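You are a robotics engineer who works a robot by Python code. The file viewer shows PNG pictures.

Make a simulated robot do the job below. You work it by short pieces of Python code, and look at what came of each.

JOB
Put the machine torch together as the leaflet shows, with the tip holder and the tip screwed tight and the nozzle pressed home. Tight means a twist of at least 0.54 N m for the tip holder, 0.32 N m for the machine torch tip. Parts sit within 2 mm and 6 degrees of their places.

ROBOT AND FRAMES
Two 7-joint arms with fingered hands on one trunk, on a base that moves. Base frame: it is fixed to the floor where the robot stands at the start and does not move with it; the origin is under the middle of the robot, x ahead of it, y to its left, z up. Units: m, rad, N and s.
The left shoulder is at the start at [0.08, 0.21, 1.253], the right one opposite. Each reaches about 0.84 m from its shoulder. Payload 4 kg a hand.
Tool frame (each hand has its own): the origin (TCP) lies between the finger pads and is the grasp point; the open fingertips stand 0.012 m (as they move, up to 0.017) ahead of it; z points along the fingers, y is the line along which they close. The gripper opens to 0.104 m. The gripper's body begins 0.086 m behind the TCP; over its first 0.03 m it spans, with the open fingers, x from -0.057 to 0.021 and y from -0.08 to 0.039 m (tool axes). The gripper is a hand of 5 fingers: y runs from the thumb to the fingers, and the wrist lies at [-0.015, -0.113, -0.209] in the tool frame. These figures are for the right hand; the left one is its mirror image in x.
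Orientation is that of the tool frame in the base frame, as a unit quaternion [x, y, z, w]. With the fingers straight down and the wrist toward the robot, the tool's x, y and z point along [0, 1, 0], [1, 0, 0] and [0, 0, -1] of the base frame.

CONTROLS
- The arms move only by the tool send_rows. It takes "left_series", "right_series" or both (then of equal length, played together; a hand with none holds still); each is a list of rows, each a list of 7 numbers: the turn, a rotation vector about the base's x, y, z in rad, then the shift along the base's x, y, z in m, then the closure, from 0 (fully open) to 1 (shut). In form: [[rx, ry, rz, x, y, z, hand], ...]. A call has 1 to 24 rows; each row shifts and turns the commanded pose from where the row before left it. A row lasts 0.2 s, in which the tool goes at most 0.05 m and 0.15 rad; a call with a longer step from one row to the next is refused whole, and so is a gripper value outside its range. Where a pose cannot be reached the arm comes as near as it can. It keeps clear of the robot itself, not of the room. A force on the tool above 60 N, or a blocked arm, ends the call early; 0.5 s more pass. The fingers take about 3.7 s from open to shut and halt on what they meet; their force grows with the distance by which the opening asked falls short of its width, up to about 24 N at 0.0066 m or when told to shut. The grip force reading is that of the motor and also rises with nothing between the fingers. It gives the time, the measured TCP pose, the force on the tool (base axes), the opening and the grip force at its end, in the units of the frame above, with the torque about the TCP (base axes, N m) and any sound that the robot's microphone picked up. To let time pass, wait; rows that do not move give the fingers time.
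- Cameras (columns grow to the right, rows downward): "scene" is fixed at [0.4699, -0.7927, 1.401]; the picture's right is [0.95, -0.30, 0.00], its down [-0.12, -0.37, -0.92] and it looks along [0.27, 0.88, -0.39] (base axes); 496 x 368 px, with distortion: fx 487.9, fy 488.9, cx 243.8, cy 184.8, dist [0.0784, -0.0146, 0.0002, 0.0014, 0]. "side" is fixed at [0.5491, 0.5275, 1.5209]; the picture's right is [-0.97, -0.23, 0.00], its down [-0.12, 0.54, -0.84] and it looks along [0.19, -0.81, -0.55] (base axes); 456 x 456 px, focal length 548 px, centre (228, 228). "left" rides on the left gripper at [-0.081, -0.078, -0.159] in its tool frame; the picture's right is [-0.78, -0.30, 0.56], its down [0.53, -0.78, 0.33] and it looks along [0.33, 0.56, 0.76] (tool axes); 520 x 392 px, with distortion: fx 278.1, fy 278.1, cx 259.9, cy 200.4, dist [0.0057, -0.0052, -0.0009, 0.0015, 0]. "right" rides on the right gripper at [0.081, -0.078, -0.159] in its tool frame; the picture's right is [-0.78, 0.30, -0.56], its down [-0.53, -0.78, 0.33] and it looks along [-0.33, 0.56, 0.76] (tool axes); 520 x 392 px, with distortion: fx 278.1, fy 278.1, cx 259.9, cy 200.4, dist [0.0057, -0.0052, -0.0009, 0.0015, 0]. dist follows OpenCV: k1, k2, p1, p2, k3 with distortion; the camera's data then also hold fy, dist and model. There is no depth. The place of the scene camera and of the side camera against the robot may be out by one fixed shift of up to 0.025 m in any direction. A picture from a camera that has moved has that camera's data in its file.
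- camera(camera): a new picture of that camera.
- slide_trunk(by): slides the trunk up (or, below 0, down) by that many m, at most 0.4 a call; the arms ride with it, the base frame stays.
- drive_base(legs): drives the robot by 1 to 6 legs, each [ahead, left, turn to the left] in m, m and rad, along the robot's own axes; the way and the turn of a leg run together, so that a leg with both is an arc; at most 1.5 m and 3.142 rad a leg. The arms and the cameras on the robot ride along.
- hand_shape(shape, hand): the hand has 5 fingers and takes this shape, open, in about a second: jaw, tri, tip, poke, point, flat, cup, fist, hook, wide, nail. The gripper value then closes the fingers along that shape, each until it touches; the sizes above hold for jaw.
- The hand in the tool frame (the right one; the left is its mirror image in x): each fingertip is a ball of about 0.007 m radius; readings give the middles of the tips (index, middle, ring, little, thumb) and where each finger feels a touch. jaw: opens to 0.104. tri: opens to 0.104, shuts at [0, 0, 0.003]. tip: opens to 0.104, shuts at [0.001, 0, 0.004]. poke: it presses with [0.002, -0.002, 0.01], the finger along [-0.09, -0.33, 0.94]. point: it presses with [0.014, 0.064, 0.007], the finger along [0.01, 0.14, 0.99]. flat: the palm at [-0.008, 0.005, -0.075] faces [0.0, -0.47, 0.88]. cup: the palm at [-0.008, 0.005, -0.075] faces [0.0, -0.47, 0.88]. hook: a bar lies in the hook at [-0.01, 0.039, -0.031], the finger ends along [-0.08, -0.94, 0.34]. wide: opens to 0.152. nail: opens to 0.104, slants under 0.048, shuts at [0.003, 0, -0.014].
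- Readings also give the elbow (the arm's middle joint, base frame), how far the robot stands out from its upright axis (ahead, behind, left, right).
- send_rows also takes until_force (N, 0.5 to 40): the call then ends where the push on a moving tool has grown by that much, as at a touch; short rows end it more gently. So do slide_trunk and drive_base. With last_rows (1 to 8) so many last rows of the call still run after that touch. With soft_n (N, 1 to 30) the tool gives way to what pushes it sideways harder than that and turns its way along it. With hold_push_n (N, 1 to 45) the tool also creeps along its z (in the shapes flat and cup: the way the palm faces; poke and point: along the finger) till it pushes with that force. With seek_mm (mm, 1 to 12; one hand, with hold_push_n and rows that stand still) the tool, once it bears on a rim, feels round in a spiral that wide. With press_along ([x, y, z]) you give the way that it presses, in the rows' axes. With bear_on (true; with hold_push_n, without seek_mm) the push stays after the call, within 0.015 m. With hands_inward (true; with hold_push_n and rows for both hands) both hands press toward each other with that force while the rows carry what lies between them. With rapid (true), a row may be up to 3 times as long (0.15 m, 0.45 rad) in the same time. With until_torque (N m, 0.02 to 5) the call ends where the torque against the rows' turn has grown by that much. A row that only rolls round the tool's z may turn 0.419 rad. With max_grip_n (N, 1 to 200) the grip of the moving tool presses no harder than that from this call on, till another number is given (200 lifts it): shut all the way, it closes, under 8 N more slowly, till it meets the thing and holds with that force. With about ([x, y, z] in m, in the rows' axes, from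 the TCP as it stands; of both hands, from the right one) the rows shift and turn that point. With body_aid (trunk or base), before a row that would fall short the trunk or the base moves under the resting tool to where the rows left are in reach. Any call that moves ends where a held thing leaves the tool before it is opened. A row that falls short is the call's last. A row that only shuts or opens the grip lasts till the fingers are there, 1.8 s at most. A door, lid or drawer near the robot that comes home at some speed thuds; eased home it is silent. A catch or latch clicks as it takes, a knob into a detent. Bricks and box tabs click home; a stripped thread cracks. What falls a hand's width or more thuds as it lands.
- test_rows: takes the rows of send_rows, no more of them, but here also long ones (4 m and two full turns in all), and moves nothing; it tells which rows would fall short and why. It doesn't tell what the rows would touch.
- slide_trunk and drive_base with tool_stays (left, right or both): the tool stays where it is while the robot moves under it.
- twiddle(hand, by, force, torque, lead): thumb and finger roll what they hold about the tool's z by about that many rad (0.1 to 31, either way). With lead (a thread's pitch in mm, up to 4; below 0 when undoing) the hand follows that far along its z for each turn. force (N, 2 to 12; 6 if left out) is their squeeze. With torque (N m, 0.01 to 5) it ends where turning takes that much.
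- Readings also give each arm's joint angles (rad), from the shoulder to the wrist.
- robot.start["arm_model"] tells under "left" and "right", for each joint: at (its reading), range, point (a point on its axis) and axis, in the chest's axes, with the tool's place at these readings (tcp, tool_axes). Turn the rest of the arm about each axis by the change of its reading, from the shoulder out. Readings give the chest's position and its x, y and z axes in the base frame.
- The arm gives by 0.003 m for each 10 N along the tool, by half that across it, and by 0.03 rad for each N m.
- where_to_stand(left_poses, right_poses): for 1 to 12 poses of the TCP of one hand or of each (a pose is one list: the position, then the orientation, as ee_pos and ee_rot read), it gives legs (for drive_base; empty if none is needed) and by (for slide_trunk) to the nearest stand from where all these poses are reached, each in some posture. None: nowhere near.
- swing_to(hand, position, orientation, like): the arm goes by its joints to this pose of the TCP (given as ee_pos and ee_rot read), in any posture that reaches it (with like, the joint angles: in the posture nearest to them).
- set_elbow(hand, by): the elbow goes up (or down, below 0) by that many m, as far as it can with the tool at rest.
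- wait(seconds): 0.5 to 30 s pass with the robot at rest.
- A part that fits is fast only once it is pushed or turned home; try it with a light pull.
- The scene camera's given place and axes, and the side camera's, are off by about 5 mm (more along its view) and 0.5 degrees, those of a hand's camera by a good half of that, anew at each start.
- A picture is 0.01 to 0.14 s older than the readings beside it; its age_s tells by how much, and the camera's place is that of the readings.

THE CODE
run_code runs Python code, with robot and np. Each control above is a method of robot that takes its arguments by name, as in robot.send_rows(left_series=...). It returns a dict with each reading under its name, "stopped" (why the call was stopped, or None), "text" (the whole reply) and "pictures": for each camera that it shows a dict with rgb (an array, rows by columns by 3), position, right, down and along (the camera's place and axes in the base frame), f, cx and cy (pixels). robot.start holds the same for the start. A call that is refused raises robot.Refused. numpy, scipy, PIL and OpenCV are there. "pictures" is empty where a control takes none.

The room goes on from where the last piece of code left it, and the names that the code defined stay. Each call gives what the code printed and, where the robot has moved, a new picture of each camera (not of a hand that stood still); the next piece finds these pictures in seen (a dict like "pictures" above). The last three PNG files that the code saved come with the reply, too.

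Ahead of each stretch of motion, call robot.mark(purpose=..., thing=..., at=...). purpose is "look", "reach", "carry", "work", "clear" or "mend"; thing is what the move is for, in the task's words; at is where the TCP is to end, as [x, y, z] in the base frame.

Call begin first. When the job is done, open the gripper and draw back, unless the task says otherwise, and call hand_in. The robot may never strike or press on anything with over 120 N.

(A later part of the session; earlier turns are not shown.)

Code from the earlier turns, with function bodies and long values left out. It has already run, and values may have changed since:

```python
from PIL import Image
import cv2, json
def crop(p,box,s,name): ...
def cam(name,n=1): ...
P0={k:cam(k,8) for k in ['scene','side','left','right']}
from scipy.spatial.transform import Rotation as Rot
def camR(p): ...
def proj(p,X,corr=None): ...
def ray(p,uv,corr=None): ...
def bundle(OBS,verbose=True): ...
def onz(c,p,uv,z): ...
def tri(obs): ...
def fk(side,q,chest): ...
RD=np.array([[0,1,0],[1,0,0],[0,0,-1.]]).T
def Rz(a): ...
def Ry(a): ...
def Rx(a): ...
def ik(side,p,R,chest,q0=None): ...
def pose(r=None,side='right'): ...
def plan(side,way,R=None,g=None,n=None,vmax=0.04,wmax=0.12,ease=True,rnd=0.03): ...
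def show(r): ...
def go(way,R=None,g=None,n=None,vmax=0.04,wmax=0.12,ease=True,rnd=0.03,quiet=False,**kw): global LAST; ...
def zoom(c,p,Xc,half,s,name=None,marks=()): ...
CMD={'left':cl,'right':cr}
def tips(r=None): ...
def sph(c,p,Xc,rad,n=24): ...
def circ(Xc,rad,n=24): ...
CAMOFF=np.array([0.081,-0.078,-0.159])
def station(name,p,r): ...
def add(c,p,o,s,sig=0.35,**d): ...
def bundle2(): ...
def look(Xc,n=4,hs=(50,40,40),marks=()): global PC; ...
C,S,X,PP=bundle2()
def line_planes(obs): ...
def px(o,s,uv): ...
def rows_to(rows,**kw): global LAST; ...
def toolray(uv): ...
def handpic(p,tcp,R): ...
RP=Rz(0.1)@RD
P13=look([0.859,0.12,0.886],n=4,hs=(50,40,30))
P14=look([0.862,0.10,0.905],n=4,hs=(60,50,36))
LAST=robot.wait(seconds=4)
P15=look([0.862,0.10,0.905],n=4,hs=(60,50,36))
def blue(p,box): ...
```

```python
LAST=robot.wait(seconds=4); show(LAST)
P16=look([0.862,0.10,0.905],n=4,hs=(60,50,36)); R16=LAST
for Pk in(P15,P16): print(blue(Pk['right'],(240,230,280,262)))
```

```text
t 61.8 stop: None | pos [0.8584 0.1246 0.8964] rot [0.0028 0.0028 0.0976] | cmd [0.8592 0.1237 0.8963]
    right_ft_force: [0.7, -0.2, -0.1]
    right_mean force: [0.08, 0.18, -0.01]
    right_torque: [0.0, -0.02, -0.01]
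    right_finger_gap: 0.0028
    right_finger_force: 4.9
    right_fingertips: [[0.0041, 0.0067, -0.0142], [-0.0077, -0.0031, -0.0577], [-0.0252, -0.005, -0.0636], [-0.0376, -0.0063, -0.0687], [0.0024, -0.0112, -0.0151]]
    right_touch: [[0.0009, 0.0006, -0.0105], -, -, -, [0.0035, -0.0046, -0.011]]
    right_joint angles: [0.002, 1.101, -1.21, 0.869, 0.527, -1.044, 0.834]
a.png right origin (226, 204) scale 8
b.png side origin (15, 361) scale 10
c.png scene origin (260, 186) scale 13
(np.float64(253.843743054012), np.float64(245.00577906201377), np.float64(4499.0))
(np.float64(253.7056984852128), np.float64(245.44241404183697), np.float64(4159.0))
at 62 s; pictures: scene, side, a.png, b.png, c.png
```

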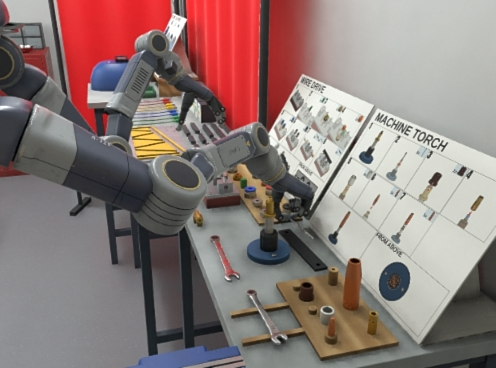

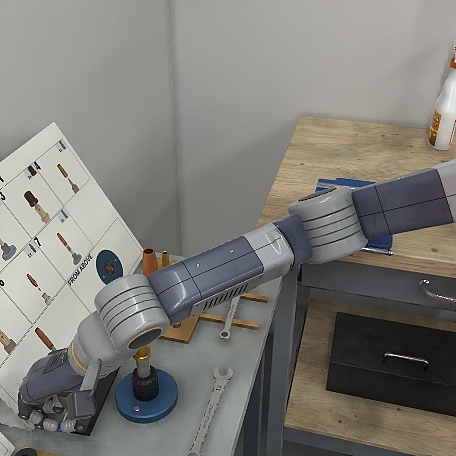

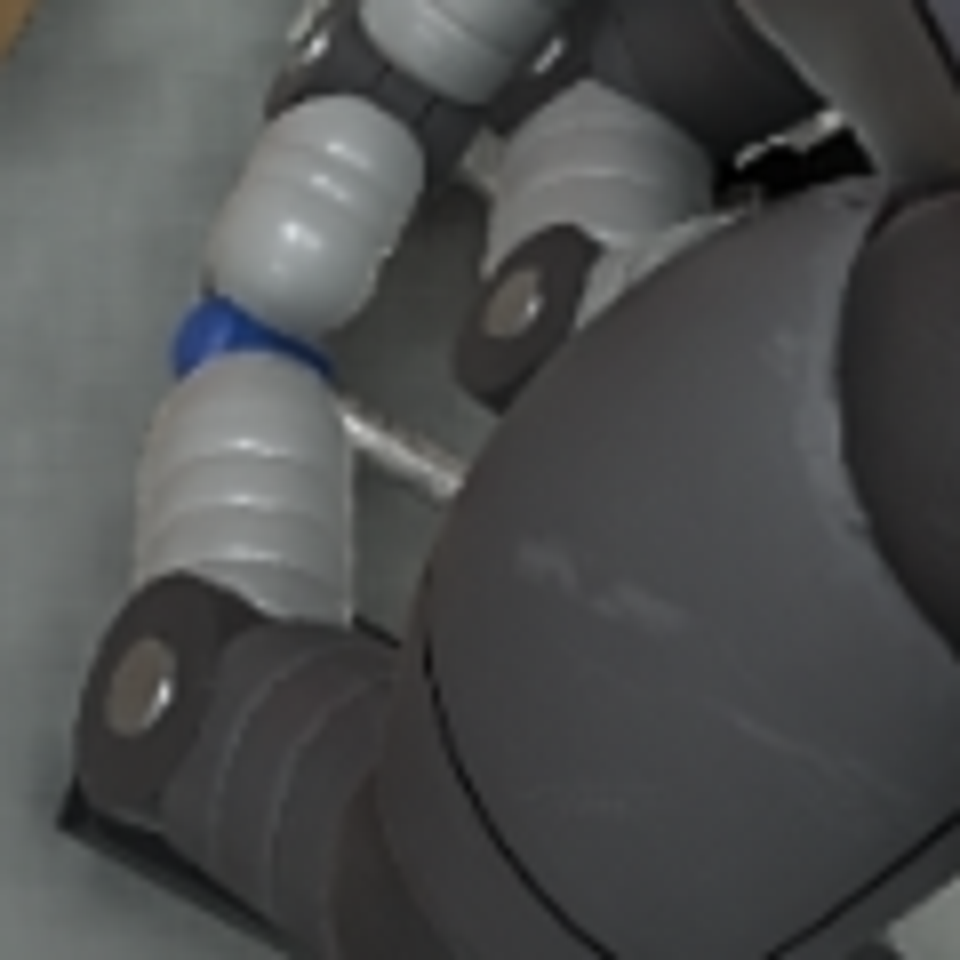

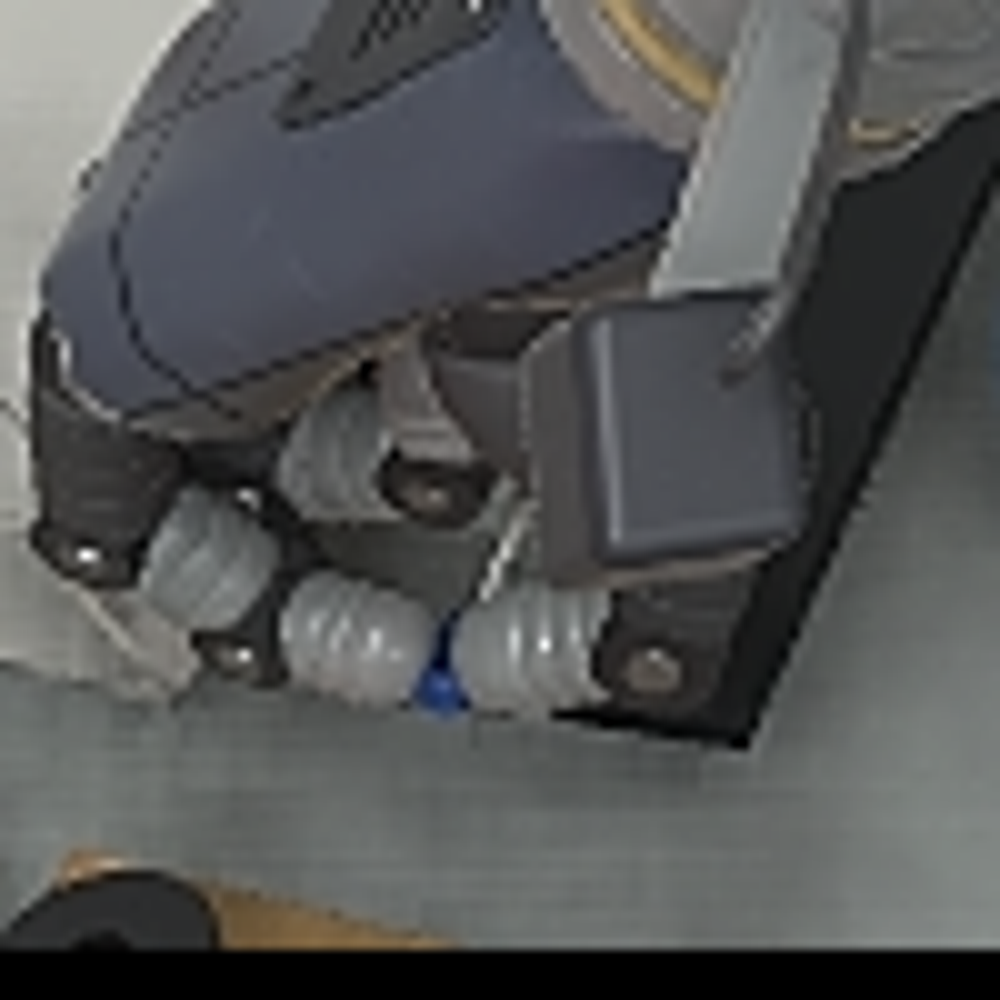

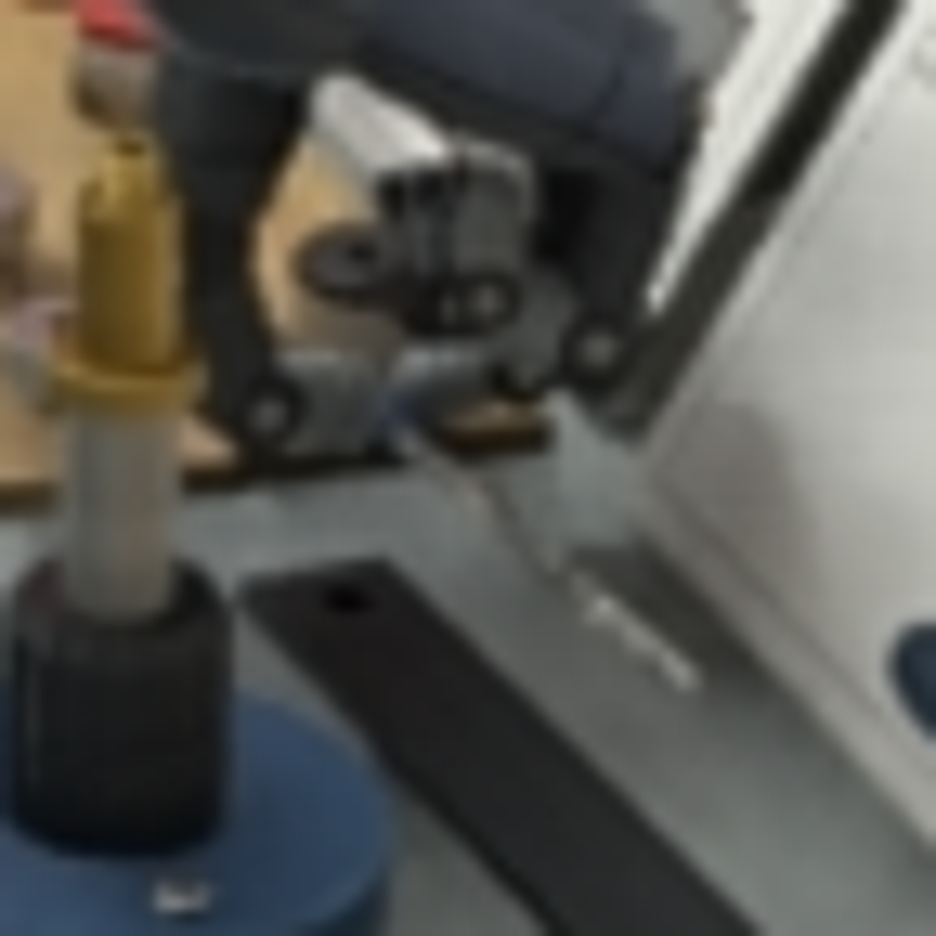

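```python
tcp=np.array([0.8587,0.1242,0.8962]); CMD['right']['p']=tcp.copy(); CMD['right']['R']=RP.copy()
capT=np.array([0.003,-0.002,-0.011]); cw=tcp+RP@capT
for uv in((718,685),(677,682),(693,686)):
    o,d=ray(P16['scene'],px((260,186),13,uv),C['scene'])
    b=d@(o-cw); s=-b-np.sqrt(b*b-((o-cw)@(o-cw)-0.1006**2)); rodT=RP.T@(o+s*d-cw)/0.1006; print(rodT)
def align(a,b):
    v=np.cross(a,b); return Rot.from_rotvec(v/np.linalg.norm(v)*np.arctan2(np.linalg.norm(v),a@b)).as_matrix()
RI=Rz(-0.6)@Rx(np.pi/2)@RD; RI=align(RI@rodT,np.array([0,0,-1.]))@RI
NECK=X['neck'].copy()
tgt=NECK+[0,0,0.1006+0.010]-RI@capT; print(tgt,np.linalg.norm(Rot.from_matrix(RI@RP.T).as_rotvec()))
HP=[([0,0.03,-0.03],0.03),([-0.04,0.02,-0.045],0.025),([0,-0.035,-0.03],0.018),([0,-0.04,-0.08],0.028),([-0.03,0.0,-0.1],0.035),([-0.015,-0.06,-0.14],0.045),([-0.015,-0.113,-0.209],0.06),([0.081,-0.078,-0.159],0.03)]
def sim(side,rows):
    p=CMD[side]['p'].copy(); R=CMD[side]['R'].copy(); out=[]
    for x in rows:
        p=p+x[3:6]; R=Rot.from_rotvec(x[:3]).as_matrix()@R; out.append((p,R))
    return out
def dcyl(q,c,top,r): return np.hypot(max(0,np.linalg.norm(q[:2]-c[:2])-r),max(0,q[2]-top))
rr,cr=plan('right',[[0.845,0.105,1.125],tgt],RI,n=22,rnd=0.09)
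RL=Rz(-0.5)@Ry(-np.radians(40))@RD
CMD['left']['p']=pose(LAST,'left')[0]
rl,cl=plan('left',[[0.71,0.26,1.04],[0.71,0.18,1.015]],RL,n=22)
M=np.array([-1,1,1])
for (p,R),(pl,Rl) in zip(sim('right',rr),sim('left',rl)):
    pts=[(p+R@np.array(a),r) for a,r in HP]; end=p+R@(capT+0.1006*rodT)
    lp=[(pl+Rl@(M*a),r) for a,r in HP+[([-0.015,0.06,-0.01],0.03),([0,-0.058,0],0.012)]]
    print(np.round([min(dcyl(q,NECK,1.007,.01)-r for q,r in pts),dcyl(end,NECK,1.007,.01),min((0.9025+0.56*(q[2]-0.881)-q[0])*0.873-r for q,r in pts+[(end,0)]),min(np.linalg.norm(q-w)-r-s for q,r in pts for w,s in lp),min(w[2]-s for w,s in lp)],3))
TL=dict(P0['left']); Rl0=pose(robot.start,'left')[1]
lp=dict(TL); lp['position']=cl['p']+RL@(M*CAMOFF)
for a in('right','down','along'): lp[a]=RL@Rl0.T@TL[a]
print(lp['position'],proj(lp,[NECK-[0,0,0.04],NECK,NECK+[0,0,0.05],NECK+[0,0,0.1]],C['left']))
print(robot.test_rows(left_series=rl,right_series=rr)['text'])
```

```text
[-0.9945  0.0785  0.0689]
[-0.999  -0.0015  0.0439]
[-0.9978  0.0296  0.0585]
[0.7794 0.0406 1.1142] 1.6468194067804782
[0.027 0.087 0.005 0.204 1.021]
[0.025 0.086 0.008 0.201 1.022]
[0.024 0.084 0.013 0.197 1.023]
[0.024 0.082 0.02  0.193 1.024]
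[0.025 0.078 0.027 0.189 1.023]
[0.03  0.075 0.036 0.186 1.021]
[0.037 0.071 0.046 0.185 1.019]
[0.041 0.068 0.057 0.186 1.017]
[0.048 0.064 0.068 0.188 1.014]
[0.055 0.061 0.079 0.192 1.011]
[0.061 0.058 0.09  0.177 1.008]
[0.065 0.055 0.102 0.159 1.006]
[0.069 0.051 0.115 0.144 1.003]
[0.073 0.048 0.129 0.132 0.999]
[0.074 0.043 0.143 0.124 0.994]
[0.071 0.035 0.155 0.119 0.987]
[0.063 0.025 0.163 0.114 0.981]
[0.058 0.017 0.169 0.11  0.976]
[0.054 0.013 0.174 0.106 0.972]
[0.052 0.011 0.178 0.104 0.968]
[0.052 0.011 0.18  0.103 0.966]
[0.051 0.01  0.181 0.102 0.966]
[0.529  0.1866 1.0867] [[386.3962 174.6029]
 [365.2086 143.0547]
 [336.7573 100.5942]
 [305.8327  54.3284]]
every row is in reach
left fingertips at the last pose, as now bent (base frame): [[0.748, 0.151, 1.05], [0.758, 0.165, 1.05], [0.764, 0.181, 1.054], [0.759, 0.201, 1.066], [0.672, 0.2, 0.976]]
right fingertips at the last pose, as now bent (base frame): [[0.777, 0.024, 1.118], [0.744, -0.006, 1.109], [0.738, -0.011, 1.092], [0.734, -0.015, 1.081], [0.762, 0.033, 1.117]]
at 62 s; pictures: scene, side
```

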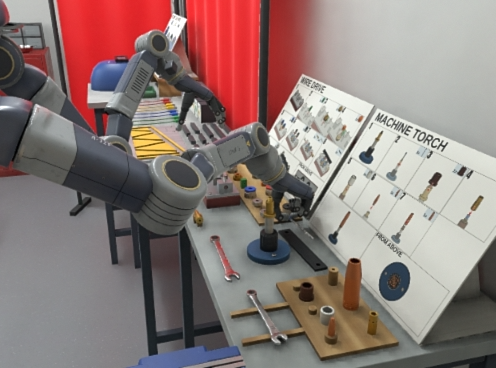

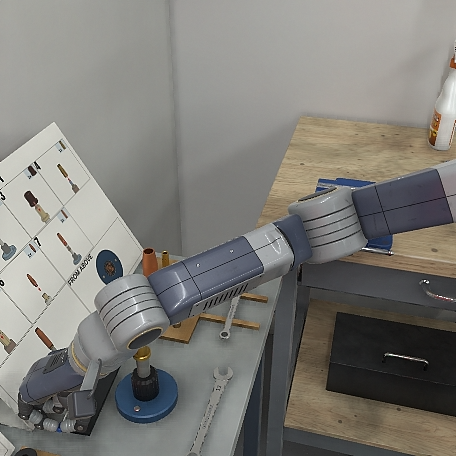

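```python
robot.mark(purpose='carry',thing='liner',at=[float(v) for v in tgt])
LAST=robot.send_rows(left_series=rl,right_series=rr); CMD={'left':cl,'right':cr}; show(LAST); print(LAST['left_ee_pos'],LAST['left_ft_force'])
def look4(Xc,n=4,half=0.035,cs=('left','side','scene'),marks=(),take=True):
    global PC
    if take: PC={k:cam(k,n) for k in ['right','left','side','scene']}
    for c,nm in zip(cs,('a.png','b.png','c.png')):
        p=PC[c]; h=int(half*p['f']/((np.array(Xc)-p['position'])@p['along']))
        zoom(c,p,Xc,h,max(1,int(450/h)),nm,marks=marks)
    return PC
P17=look4(NECK+[0,0,0.045],n=6,half=0.075); R17=LAST
```

```text
t 66.6 stop: None | pos [0.7789 0.0396 1.1127] rot [ 1.4756 -0.4297 -0.4961] | cmd [0.7794 0.0406 1.1142]
    right_ft_force: [0.3, -0.4, -0.1]
    right_torque: [0.02, 0.0, 0.01]
    right_finger_gap: 0.0027
    right_finger_force: 5.0
    right_fingertips: [[0.0041, 0.0067, -0.0142], [-0.0077, -0.0031, -0.0577], [-0.0252, -0.005, -0.0636], [-0.0376, -0.0063, -0.0687], [0.0024, -0.0112, -0.0151]]
    right_touch: [[0.0011, 0.0003, -0.0102], -, -, -, [0.0023, -0.0056, -0.0117]]
    right_joint angles: [0.586, 0.241, -0.829, 1.888, 0.213, -0.534, 1.548]
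    left joints allow a turn about the tool's z of: [5.061, -4.712]
    right joints allow a turn about the tool's z of: [2.269, -4.887]
[0.71, 0.1785, 1.0152] [-0.1, 0.0, -0.1]
a.png left origin (261, 24) scale 5
b.png side origin (78, 249) scale 7
c.png scene origin (232, 138) scale 11
at 67 s; pictures: scene, right, left, side, a.png, b.png, c.png
```

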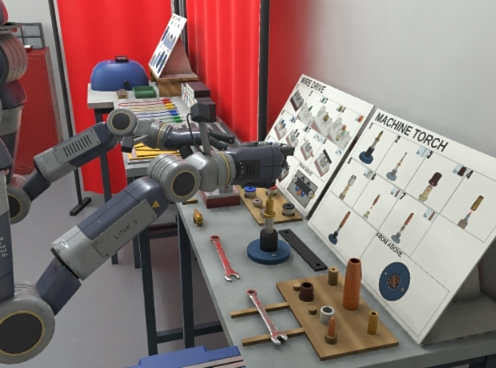

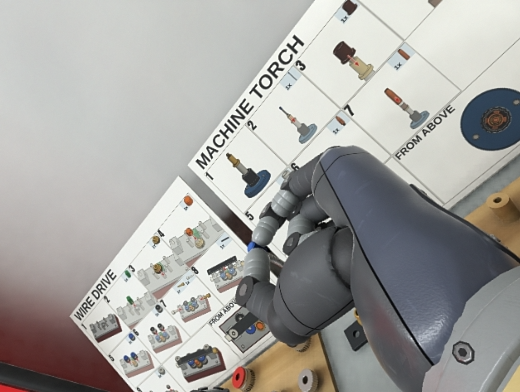

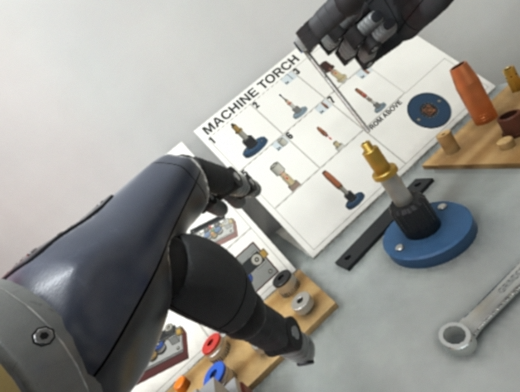

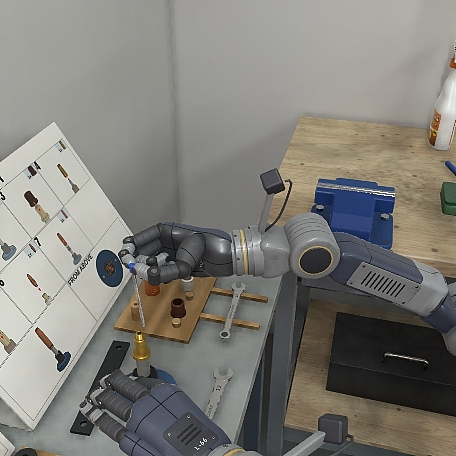

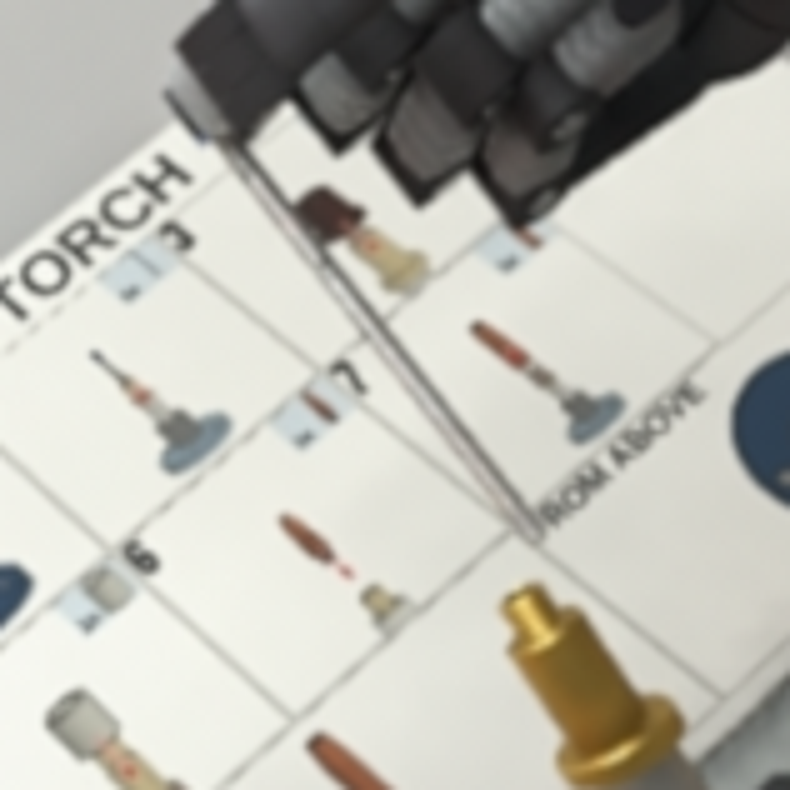

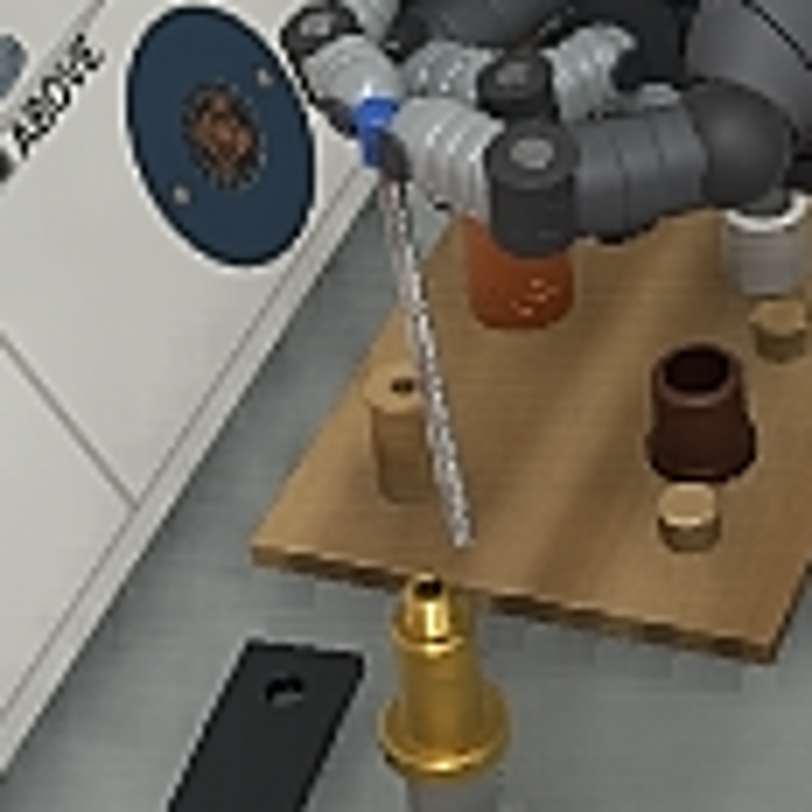

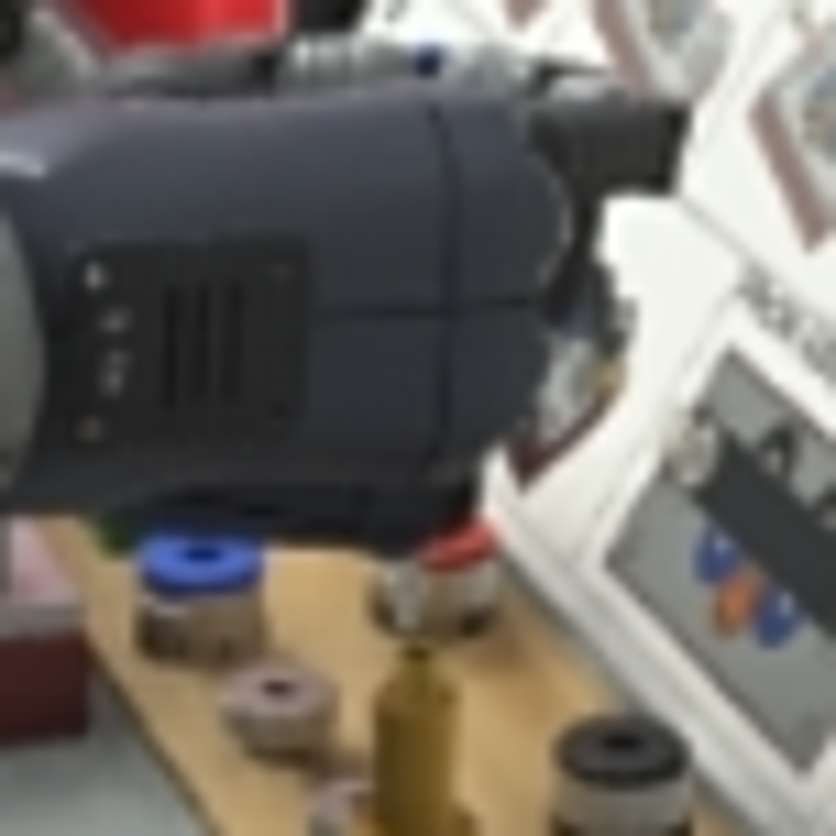

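```python
neckmarks=[circ(NECK,0.0025,12),circ(NECK-[0,0,0.002],0.005),circ(NECK-[0,0,0.011],0.008,32),circ(NECK-[0,0,0.036],0.0125,40)]
look4(NECK+[0,0,-0.005],half=0.035,take=False,marks=neckmarks);
```

```text
a.png left origin (333, 110) scale 12
b.png side origin (113, 309) scale 17
c.png scene origin (252, 182) scale 26
at 67 s; pictures: a.png, b.png, c.png
```

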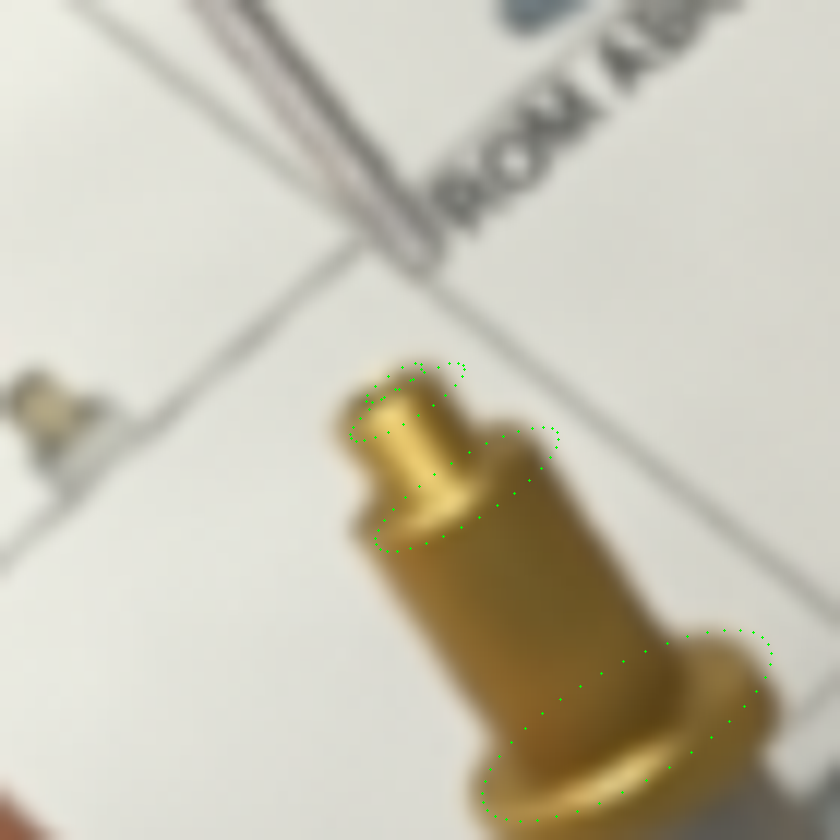

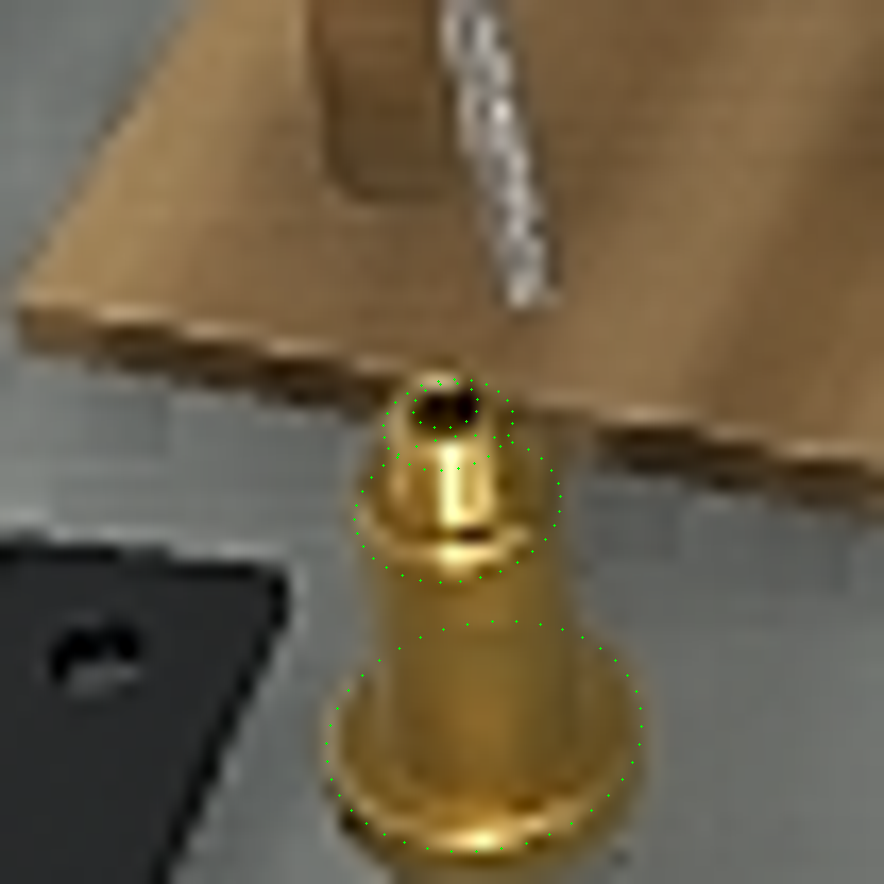

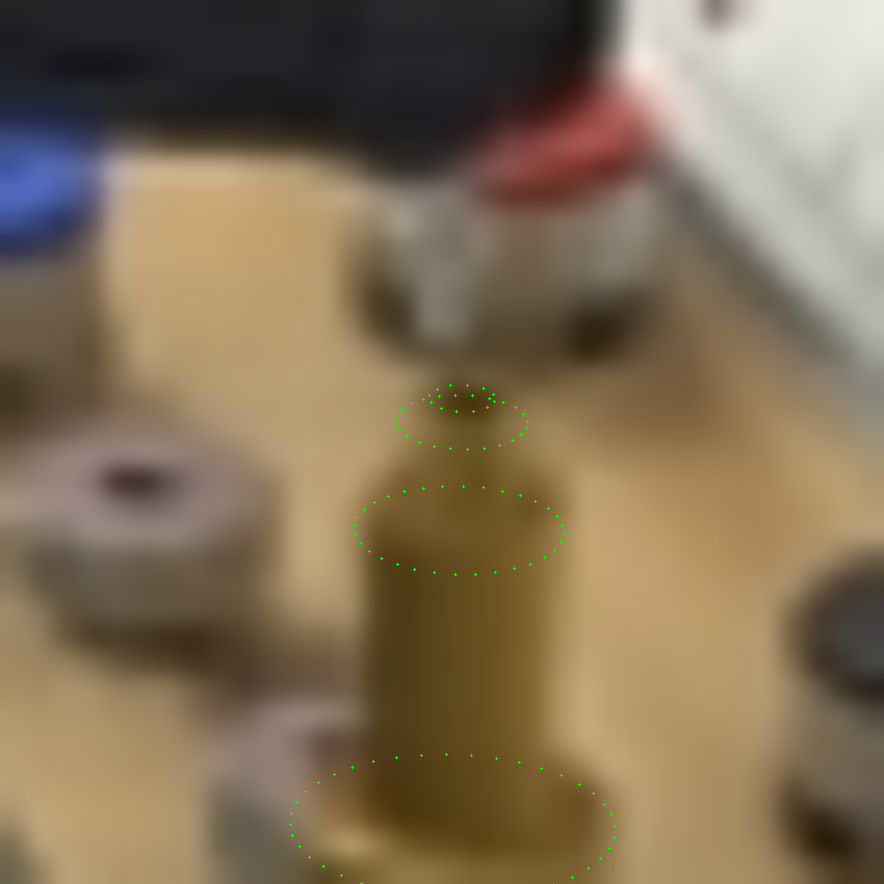

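```python
OFF={'left':px((333,110),12,(384,393))-proj(PC['left'],NECK,C['left'])[0],'side':px((113,309),17,(444,407))-proj(PC['side'],NECK,C['side'])[0],'scene':px((252,182),26,(464,402))-proj(PC['scene'],NECK,C['scene'])[0]}
print(OFF); FIX={c:PC[c] for c in OFF}
def trin(**o): return tri([(c,FIX[c],uv-OFF[c]) for c,uv in o.items()])
end,e=trin(left=px((333,110),12,(428,262)),side=px((113,309),17,(531,298)),scene=px((252,182),26,(441,335))); print('end',end-NECK,e)
top,e=trin(side=px((78,249),7,(374,109)),scene=px((232,138),11,(428,60))); print('cap top',top-NECK,e)
N,d=line_planes([('left',FIX['left'],px((261,24),5,(230,150))-OFF['left'],px((333,110),12,(428,262))-OFF['left']),('side',FIX['side'],px((78,249),7,(391,180))-OFF['side'],px((113,309),17,(531,298))-OFF['side'])])
print(N@top-d); v=np.cross(N[0],N[1]); print(v/v[2],(top-end)/(top-end)[2],np.linalg.norm(top-end))
```

```text
{'left': array([-0.8286,  0.8565]), 'side': array([-0.1136,  0.0707]), 'scene': array([0.0648, 0.1476])}
end [-0.005  -0.0059  0.0078] [0.0005, 0.0007, 0.0011]
cap top [-0.0004 -0.0009  0.1121] [0.0005, 0.0005]
[-0.0012  0.0001]
[0.0361 0.0697 1.    ] [0.0446 0.0482 1.    ] 0.10450266268435796
at 67 s; pictures: none, as the robot has not moved
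```

```python
def lat(**o):
    N=[];d=[]
    for c,uv in o.items():
        oo,dd=ray(FIX[c],uv-OFF[c],C[c]); n=np.array([-dd[1],dd[0]]); n/=np.linalg.norm(n); N.append(n); d.append(n@(oo[:2]-NECK[:2]))
    N=np.array(N); d=np.array(d); x=np.linalg.lstsq(N,d,rcond=None)[0]; return x,d,N@x-d
xy,d,e=lat(left=px((333,110),12,(428,262)),side=px((113,309),17,(531,298)),scene=px((252,182),26,(441,335))); print(xy,d,e)
endw=NECK+np.r_[xy,0.0078]; topw=top+[0,0.0005,0]
c=CMD['right']; endT=c['R'].T@(endw-c['p']); up=(topw-endw)/np.linalg.norm(topw-endw)
RI=align(up,np.array([0,0,1.]))@c['R']
tgt=NECK+[0,0,0.0035]-RI@endT
robot.mark(purpose='carry',thing='liner',at=[float(v) for v in tgt])
go(tgt,RI,n=4)
P18=look4(NECK+[0,0,0.005],n=8,half=0.035,marks=[]); R18=LAST
```

```text
[-0.0048 -0.0068] [-0.008  -0.0075  0.0019] [-0.0003  0.0004  0.0002]
t 67.8 stop: None | pos [0.7794 0.0402 1.1099] rot [ 1.5485 -0.4438 -0.4885] | cmd [0.78   0.0413 1.111 ]
    right_ft_force: [0.6, 0.8, -0.4]
    right_torque: [0.02, 0.02, -0.04]
    right_finger_gap: 0.0027
    right_finger_force: 4.7
    right_fingertips: [[0.0041, 0.0067, -0.0142], [-0.0077, -0.0031, -0.0577], [-0.0252, -0.005, -0.0636], [-0.0376, -0.0063, -0.0687], [0.0024, -0.0112, -0.0151]]
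    right_touch: [[0.0015, 0.001, -0.0096], -, -, -, [0.0019, -0.0057, -0.012]]
    right_joint angles: [0.599, 0.204, -0.836, 1.854, 0.253, -0.422, 1.529]
    right joints allow a turn about the tool's z of: [2.443, -5.585]
a.png left origin (328, 102) scale 12
b.png side origin (112, 304) scale 17
c.png scene origin (252, 177) scale 26
at 68 s; pictures: scene, right, side, a.png, b.png, c.png
```

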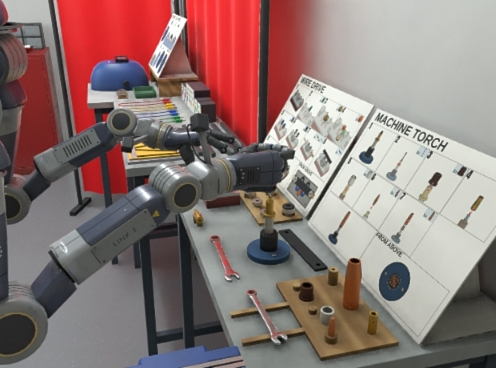

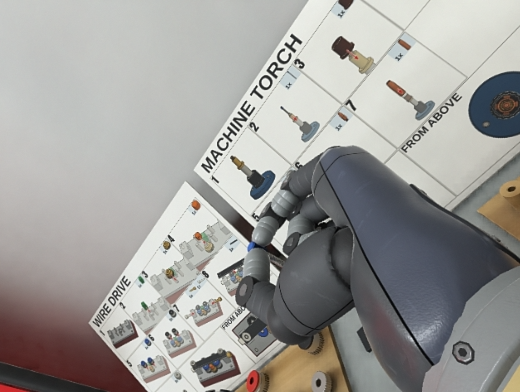

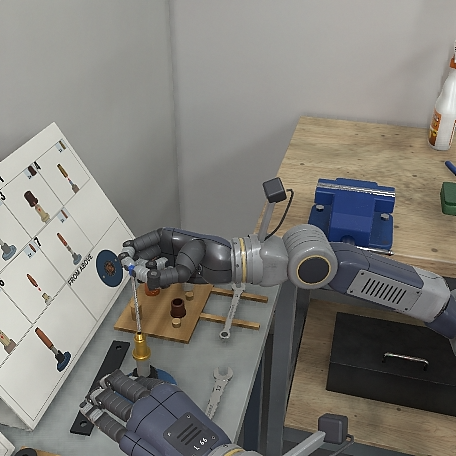

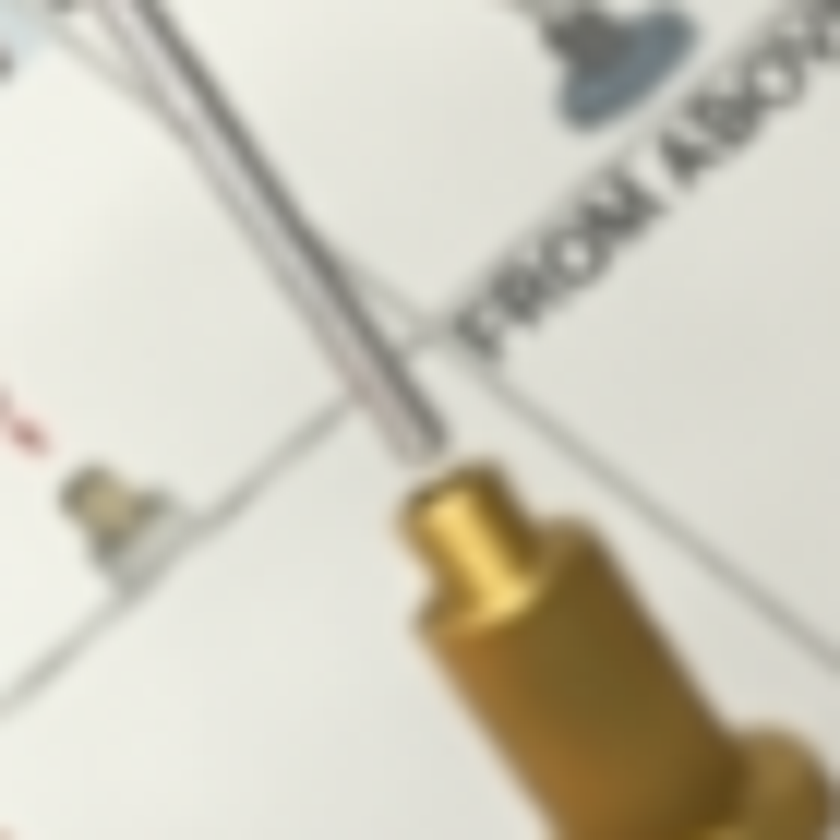

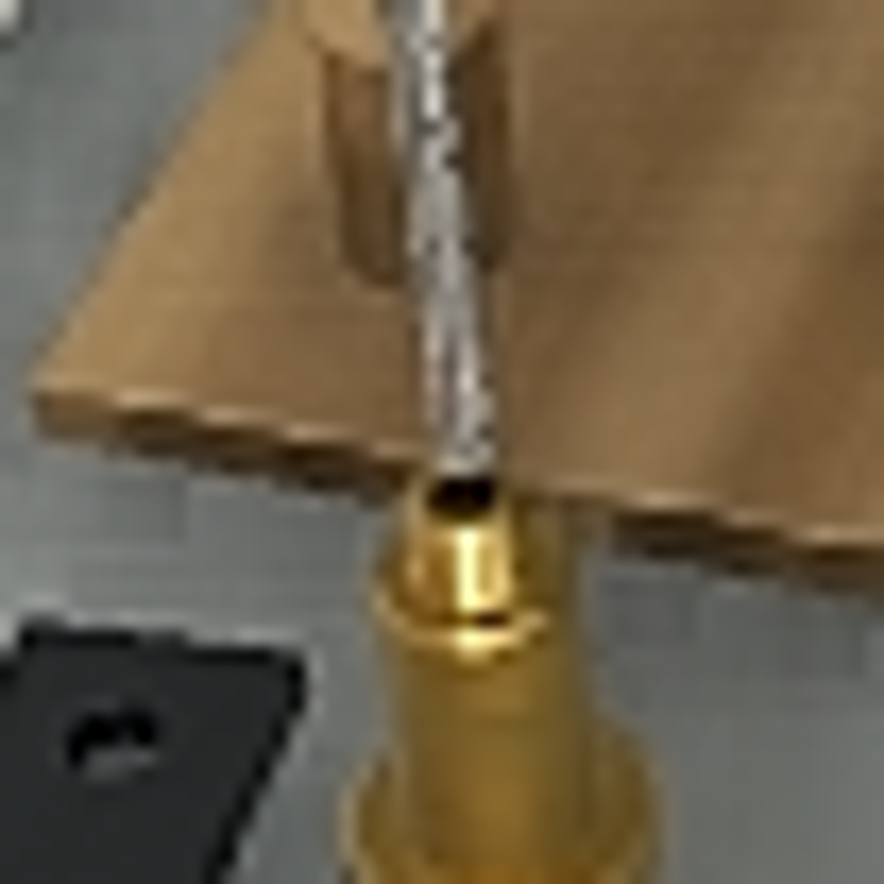

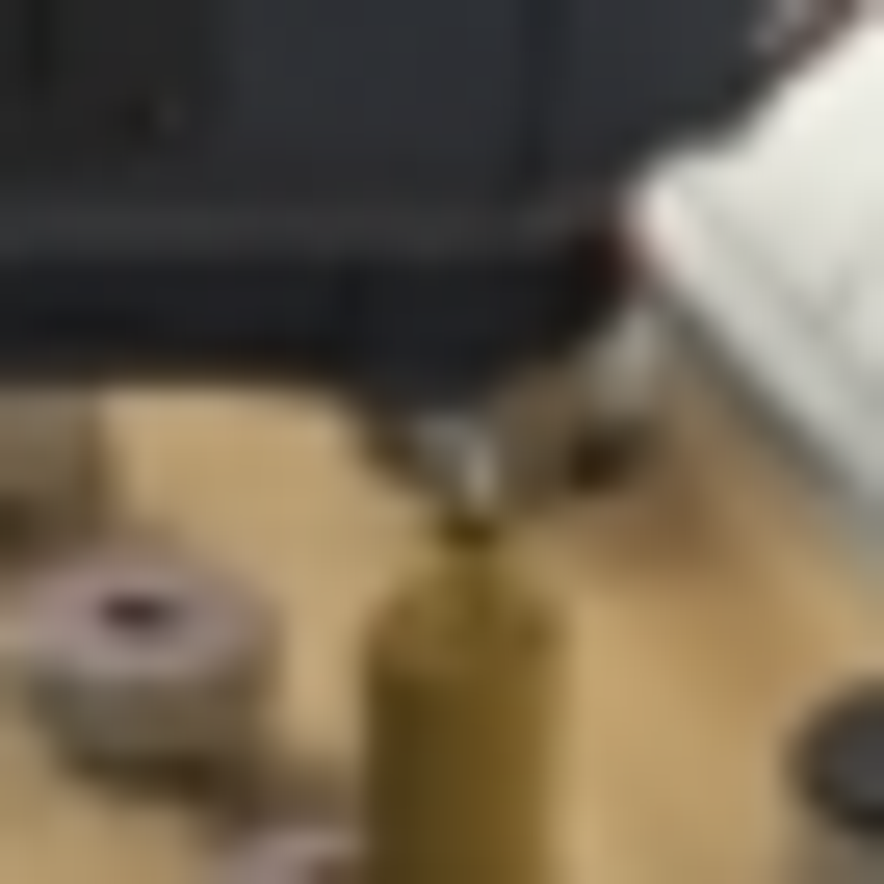

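```python
def rect(c,p,ctr,w,z0,z1,res,off=None):
    d=np.r_[(np.array(ctr)-p['position'])[:2],0]; d/=np.linalg.norm(d); rt=np.array([d[1],-d[0],0])
    u=np.arange(-w,w+res/2,res); z=np.arange(z1,z0,-res); U,Z=np.meshgrid(u,z)
    W=np.array(ctr)+U.reshape(-1,1)*rt+Z.reshape(-1,1)*np.array([0,0,1.])
    uv=proj(p,W,C[c])+(off if off is not None else 0)
    im=cv2.remap(p['rgb'],uv[:,0].reshape(U.shape).astype(np.float32),uv[:,1].reshape(U.shape).astype(np.float32),cv2.INTER_CUBIC)
    return im,rt,u,z
def rectview(Pk,cs=('left','side','scene'),ctr=None,w=0.014,z0=-0.025,z1=0.03,res=0.00007,name='a.png',lines=(0.002,)):
    ims=[]; atneck=ctr is None; ctr=NECK if atneck else ctr
    for c in cs:
        im,rt,u,z=rect(c,Pk[c],ctr,w,z0,z1,res,OFF.get(c) if atneck else None); im=im.copy()
        im[::6,int(round(w/res))]=(255,0,0)
        for l in lines:
            for sgn in(-1,1): im[::6,int(round((w+sgn*l)/res))]=(0,255,0)
        for zz in np.arange(np.ceil(z0/0.005)*0.005,z1,0.005):
            k=int((z1-zz)/res); cv2.line(im,(0,k),(12,k),(255,0,255),1); cv2.putText(im,'%d'%round(zz*1000),(14,k+4),0,0.4,(255,0,255))
        ims.append(im); print(c,'right =',rt[:2])
    Image.fromarray(np.hstack(ims)).save(name); print('panel width',ims[0].shape[1],'mm/px',res*1000)
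rectview(P18)
```

```text
left right = [-0.5316 -0.847 ]
side right = [-0.9119 -0.4104]
scene right = [ 0.9392 -0.3434]
panel width 401 mm/px 0.06999999999999999
at 68 s; pictures: a.png
```

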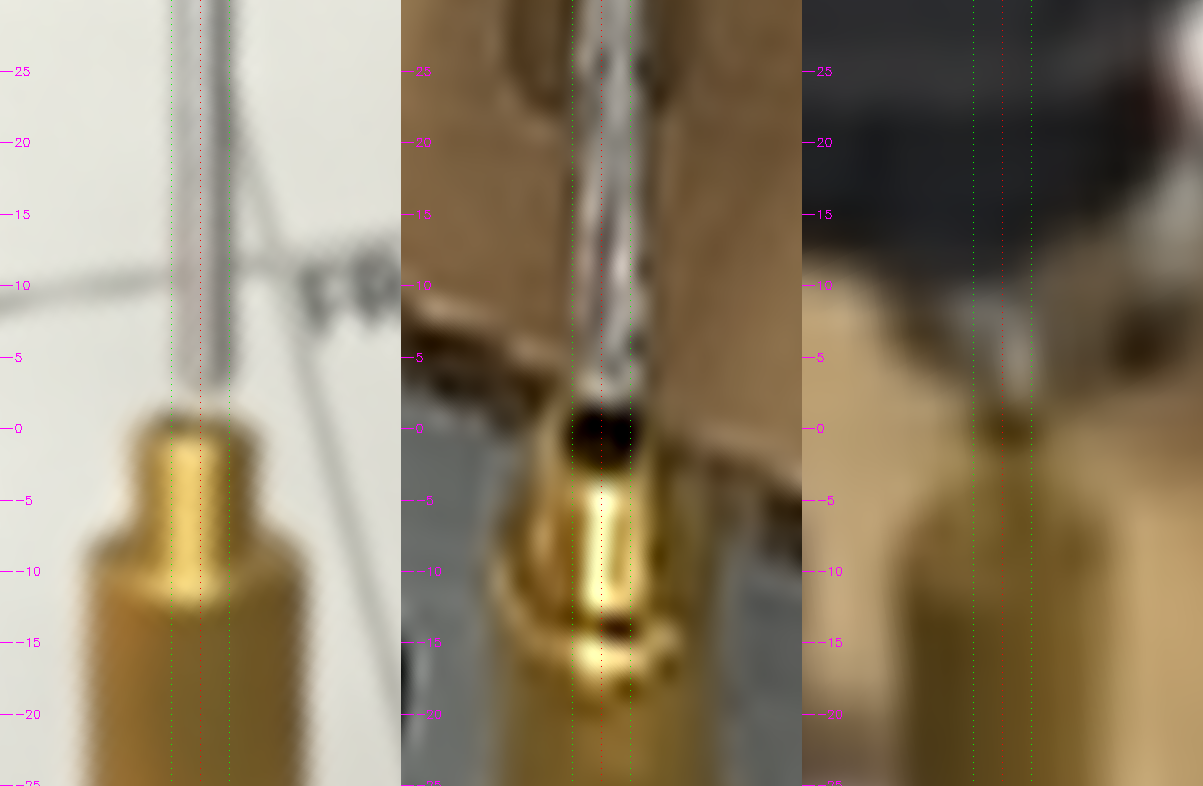

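```python
robot.mark(purpose='work',thing='liner',at=[0.7804,0.0417,1.099])
r=rows_to([[0,0,0,0.00035,0.00042,-0.001,1.0]]+[[0,0,0,0,0,-0.001,1.0]]*4+[[0,0,0,0,0,-0.002,1.0]]*2,until_force=2.0)
P19={k:cam(k,4) for k in['left','side','scene']}
rectview(P19,z0=-0.015,z1=0.11,res=0.00013,w=0.02)
```

```text
t 69.5 stop: None | pos [0.7803 0.0395 1.101 ] rot [ 1.5485 -0.4438 -0.4885] | cmd [0.7804 0.0417 1.102 ]
    right_ft_force: [0.0, 0.0, -0.7]
    right_torque: [-0.04, -0.02, 0.0]
    right_finger_gap: 0.0027
    right_finger_force: 5.0
    right_fingertips: [[0.0041, 0.0067, -0.0142], [-0.0077, -0.0031, -0.0577], [-0.0252, -0.005, -0.0636], [-0.0376, -0.0063, -0.0687], [0.0024, -0.0112, -0.0151]]
    right_touch: [[0.0021, 0.0016, -0.0103], -, -, -, [0.0014, -0.0057, -0.0124]]
    right_joint angles: [0.609, 0.19, -0.846, 1.833, 0.271, -0.393, 1.499]
    right joints allow a turn about the tool's z of: [2.443, -5.585]
left right = [-0.5316 -0.847 ]
side right = [-0.9119 -0.4104]
scene right = [ 0.9392 -0.3434]
panel width 309 mm/px 0.12999999999999998
at 70 s; pictures: scene, right, side, a.png
```

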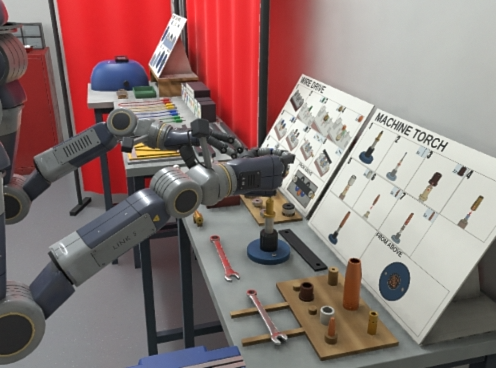

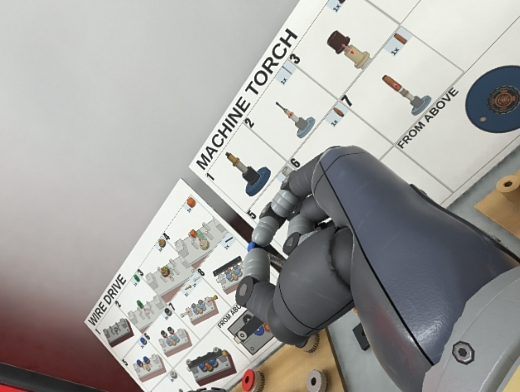

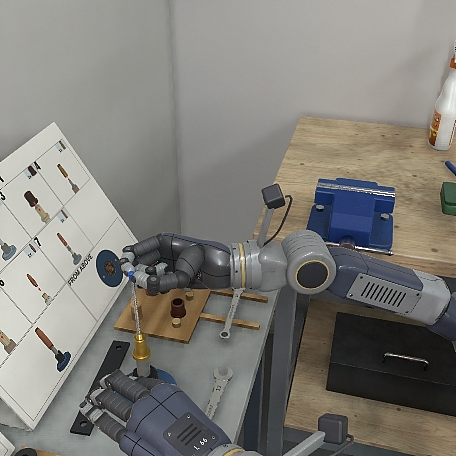

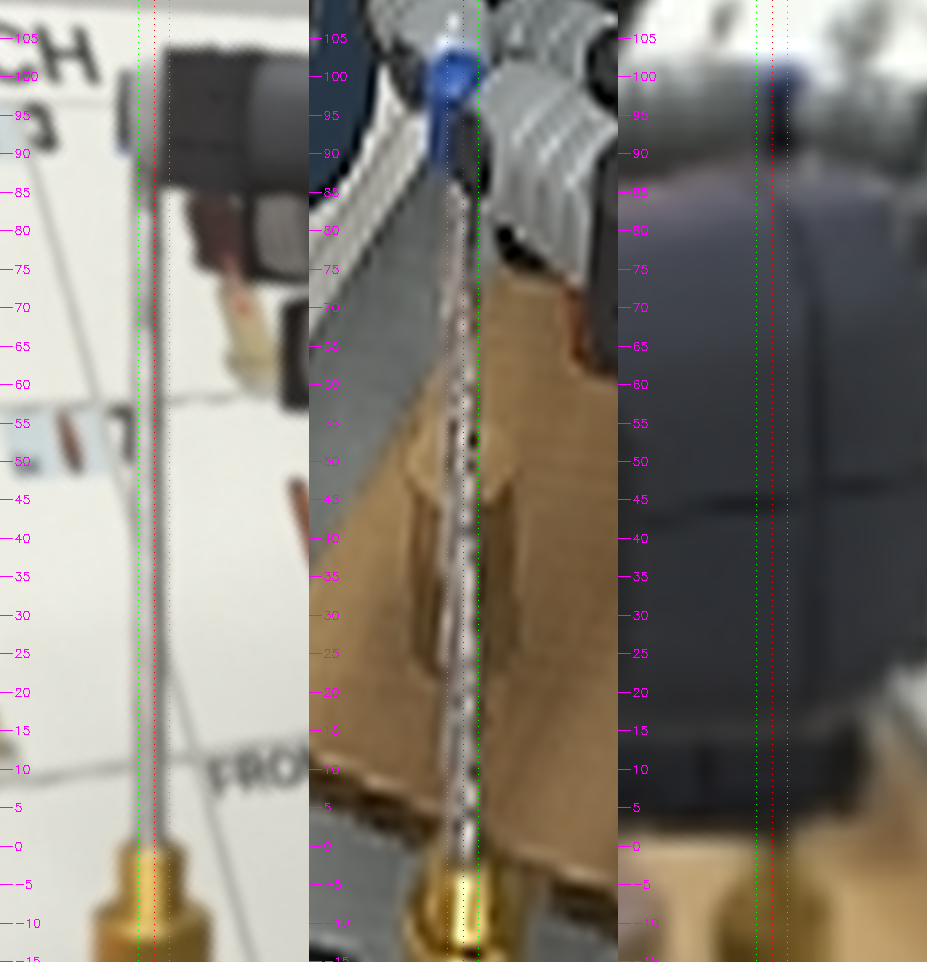

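```python
robot.mark(purpose='work',thing='liner',at=[0.7793,0.0412,1.012])
r=rows_to([[0,0,0,-0.00055,-0.00028,-0.005,1.0]]*2+[[0,0,0,0,0,-0.005,1.0]]*14+[[0,0,0,0,0,-0.003,1.0]]*2+[[0,0,0,0,0,-0.001,1.0]]*4,until_force=2.5)
P20={k:cam(k,4) for k in['left','side','scene']}
rectview(P20,z0=-0.045,z1=0.035,res=0.0001,w=0.02)
```

```text
t 74.2 stop: None | pos [0.7784 0.0394 1.0128] rot [ 1.5485 -0.4438 -0.4885] | cmd [0.7793 0.0412 1.012 ]
    right_ft_force: [0.6, 0.5, -0.7]
    right_torque: [0.01, 0.01, 0.0]
    right_finger_gap: 0.0022
    right_finger_force: 4.9
    right_fingertips: [[0.0041, 0.0067, -0.0142], [-0.0077, -0.0031, -0.0577], [-0.0252, -0.005, -0.0636], [-0.0376, -0.0063, -0.0687], [0.0024, -0.0112, -0.0151]]
    right_touch: [[-0.0002, 0.0017, -0.0098], -, -, -, [0.0019, -0.0056, -0.0121]]
    right_joint angles: [1.082, 0.119, -1.328, 1.621, 0.846, -0.113, 0.878]
    right joints allow a turn about the tool's z of: [2.967, -6.283]
left right = [-0.5321 -0.8467]
side right = [-0.9119 -0.4104]
scene right = [ 0.9392 -0.3434]
panel width 401 mm/px 0.1
at 74 s; pictures: scene, right, side, a.png
```

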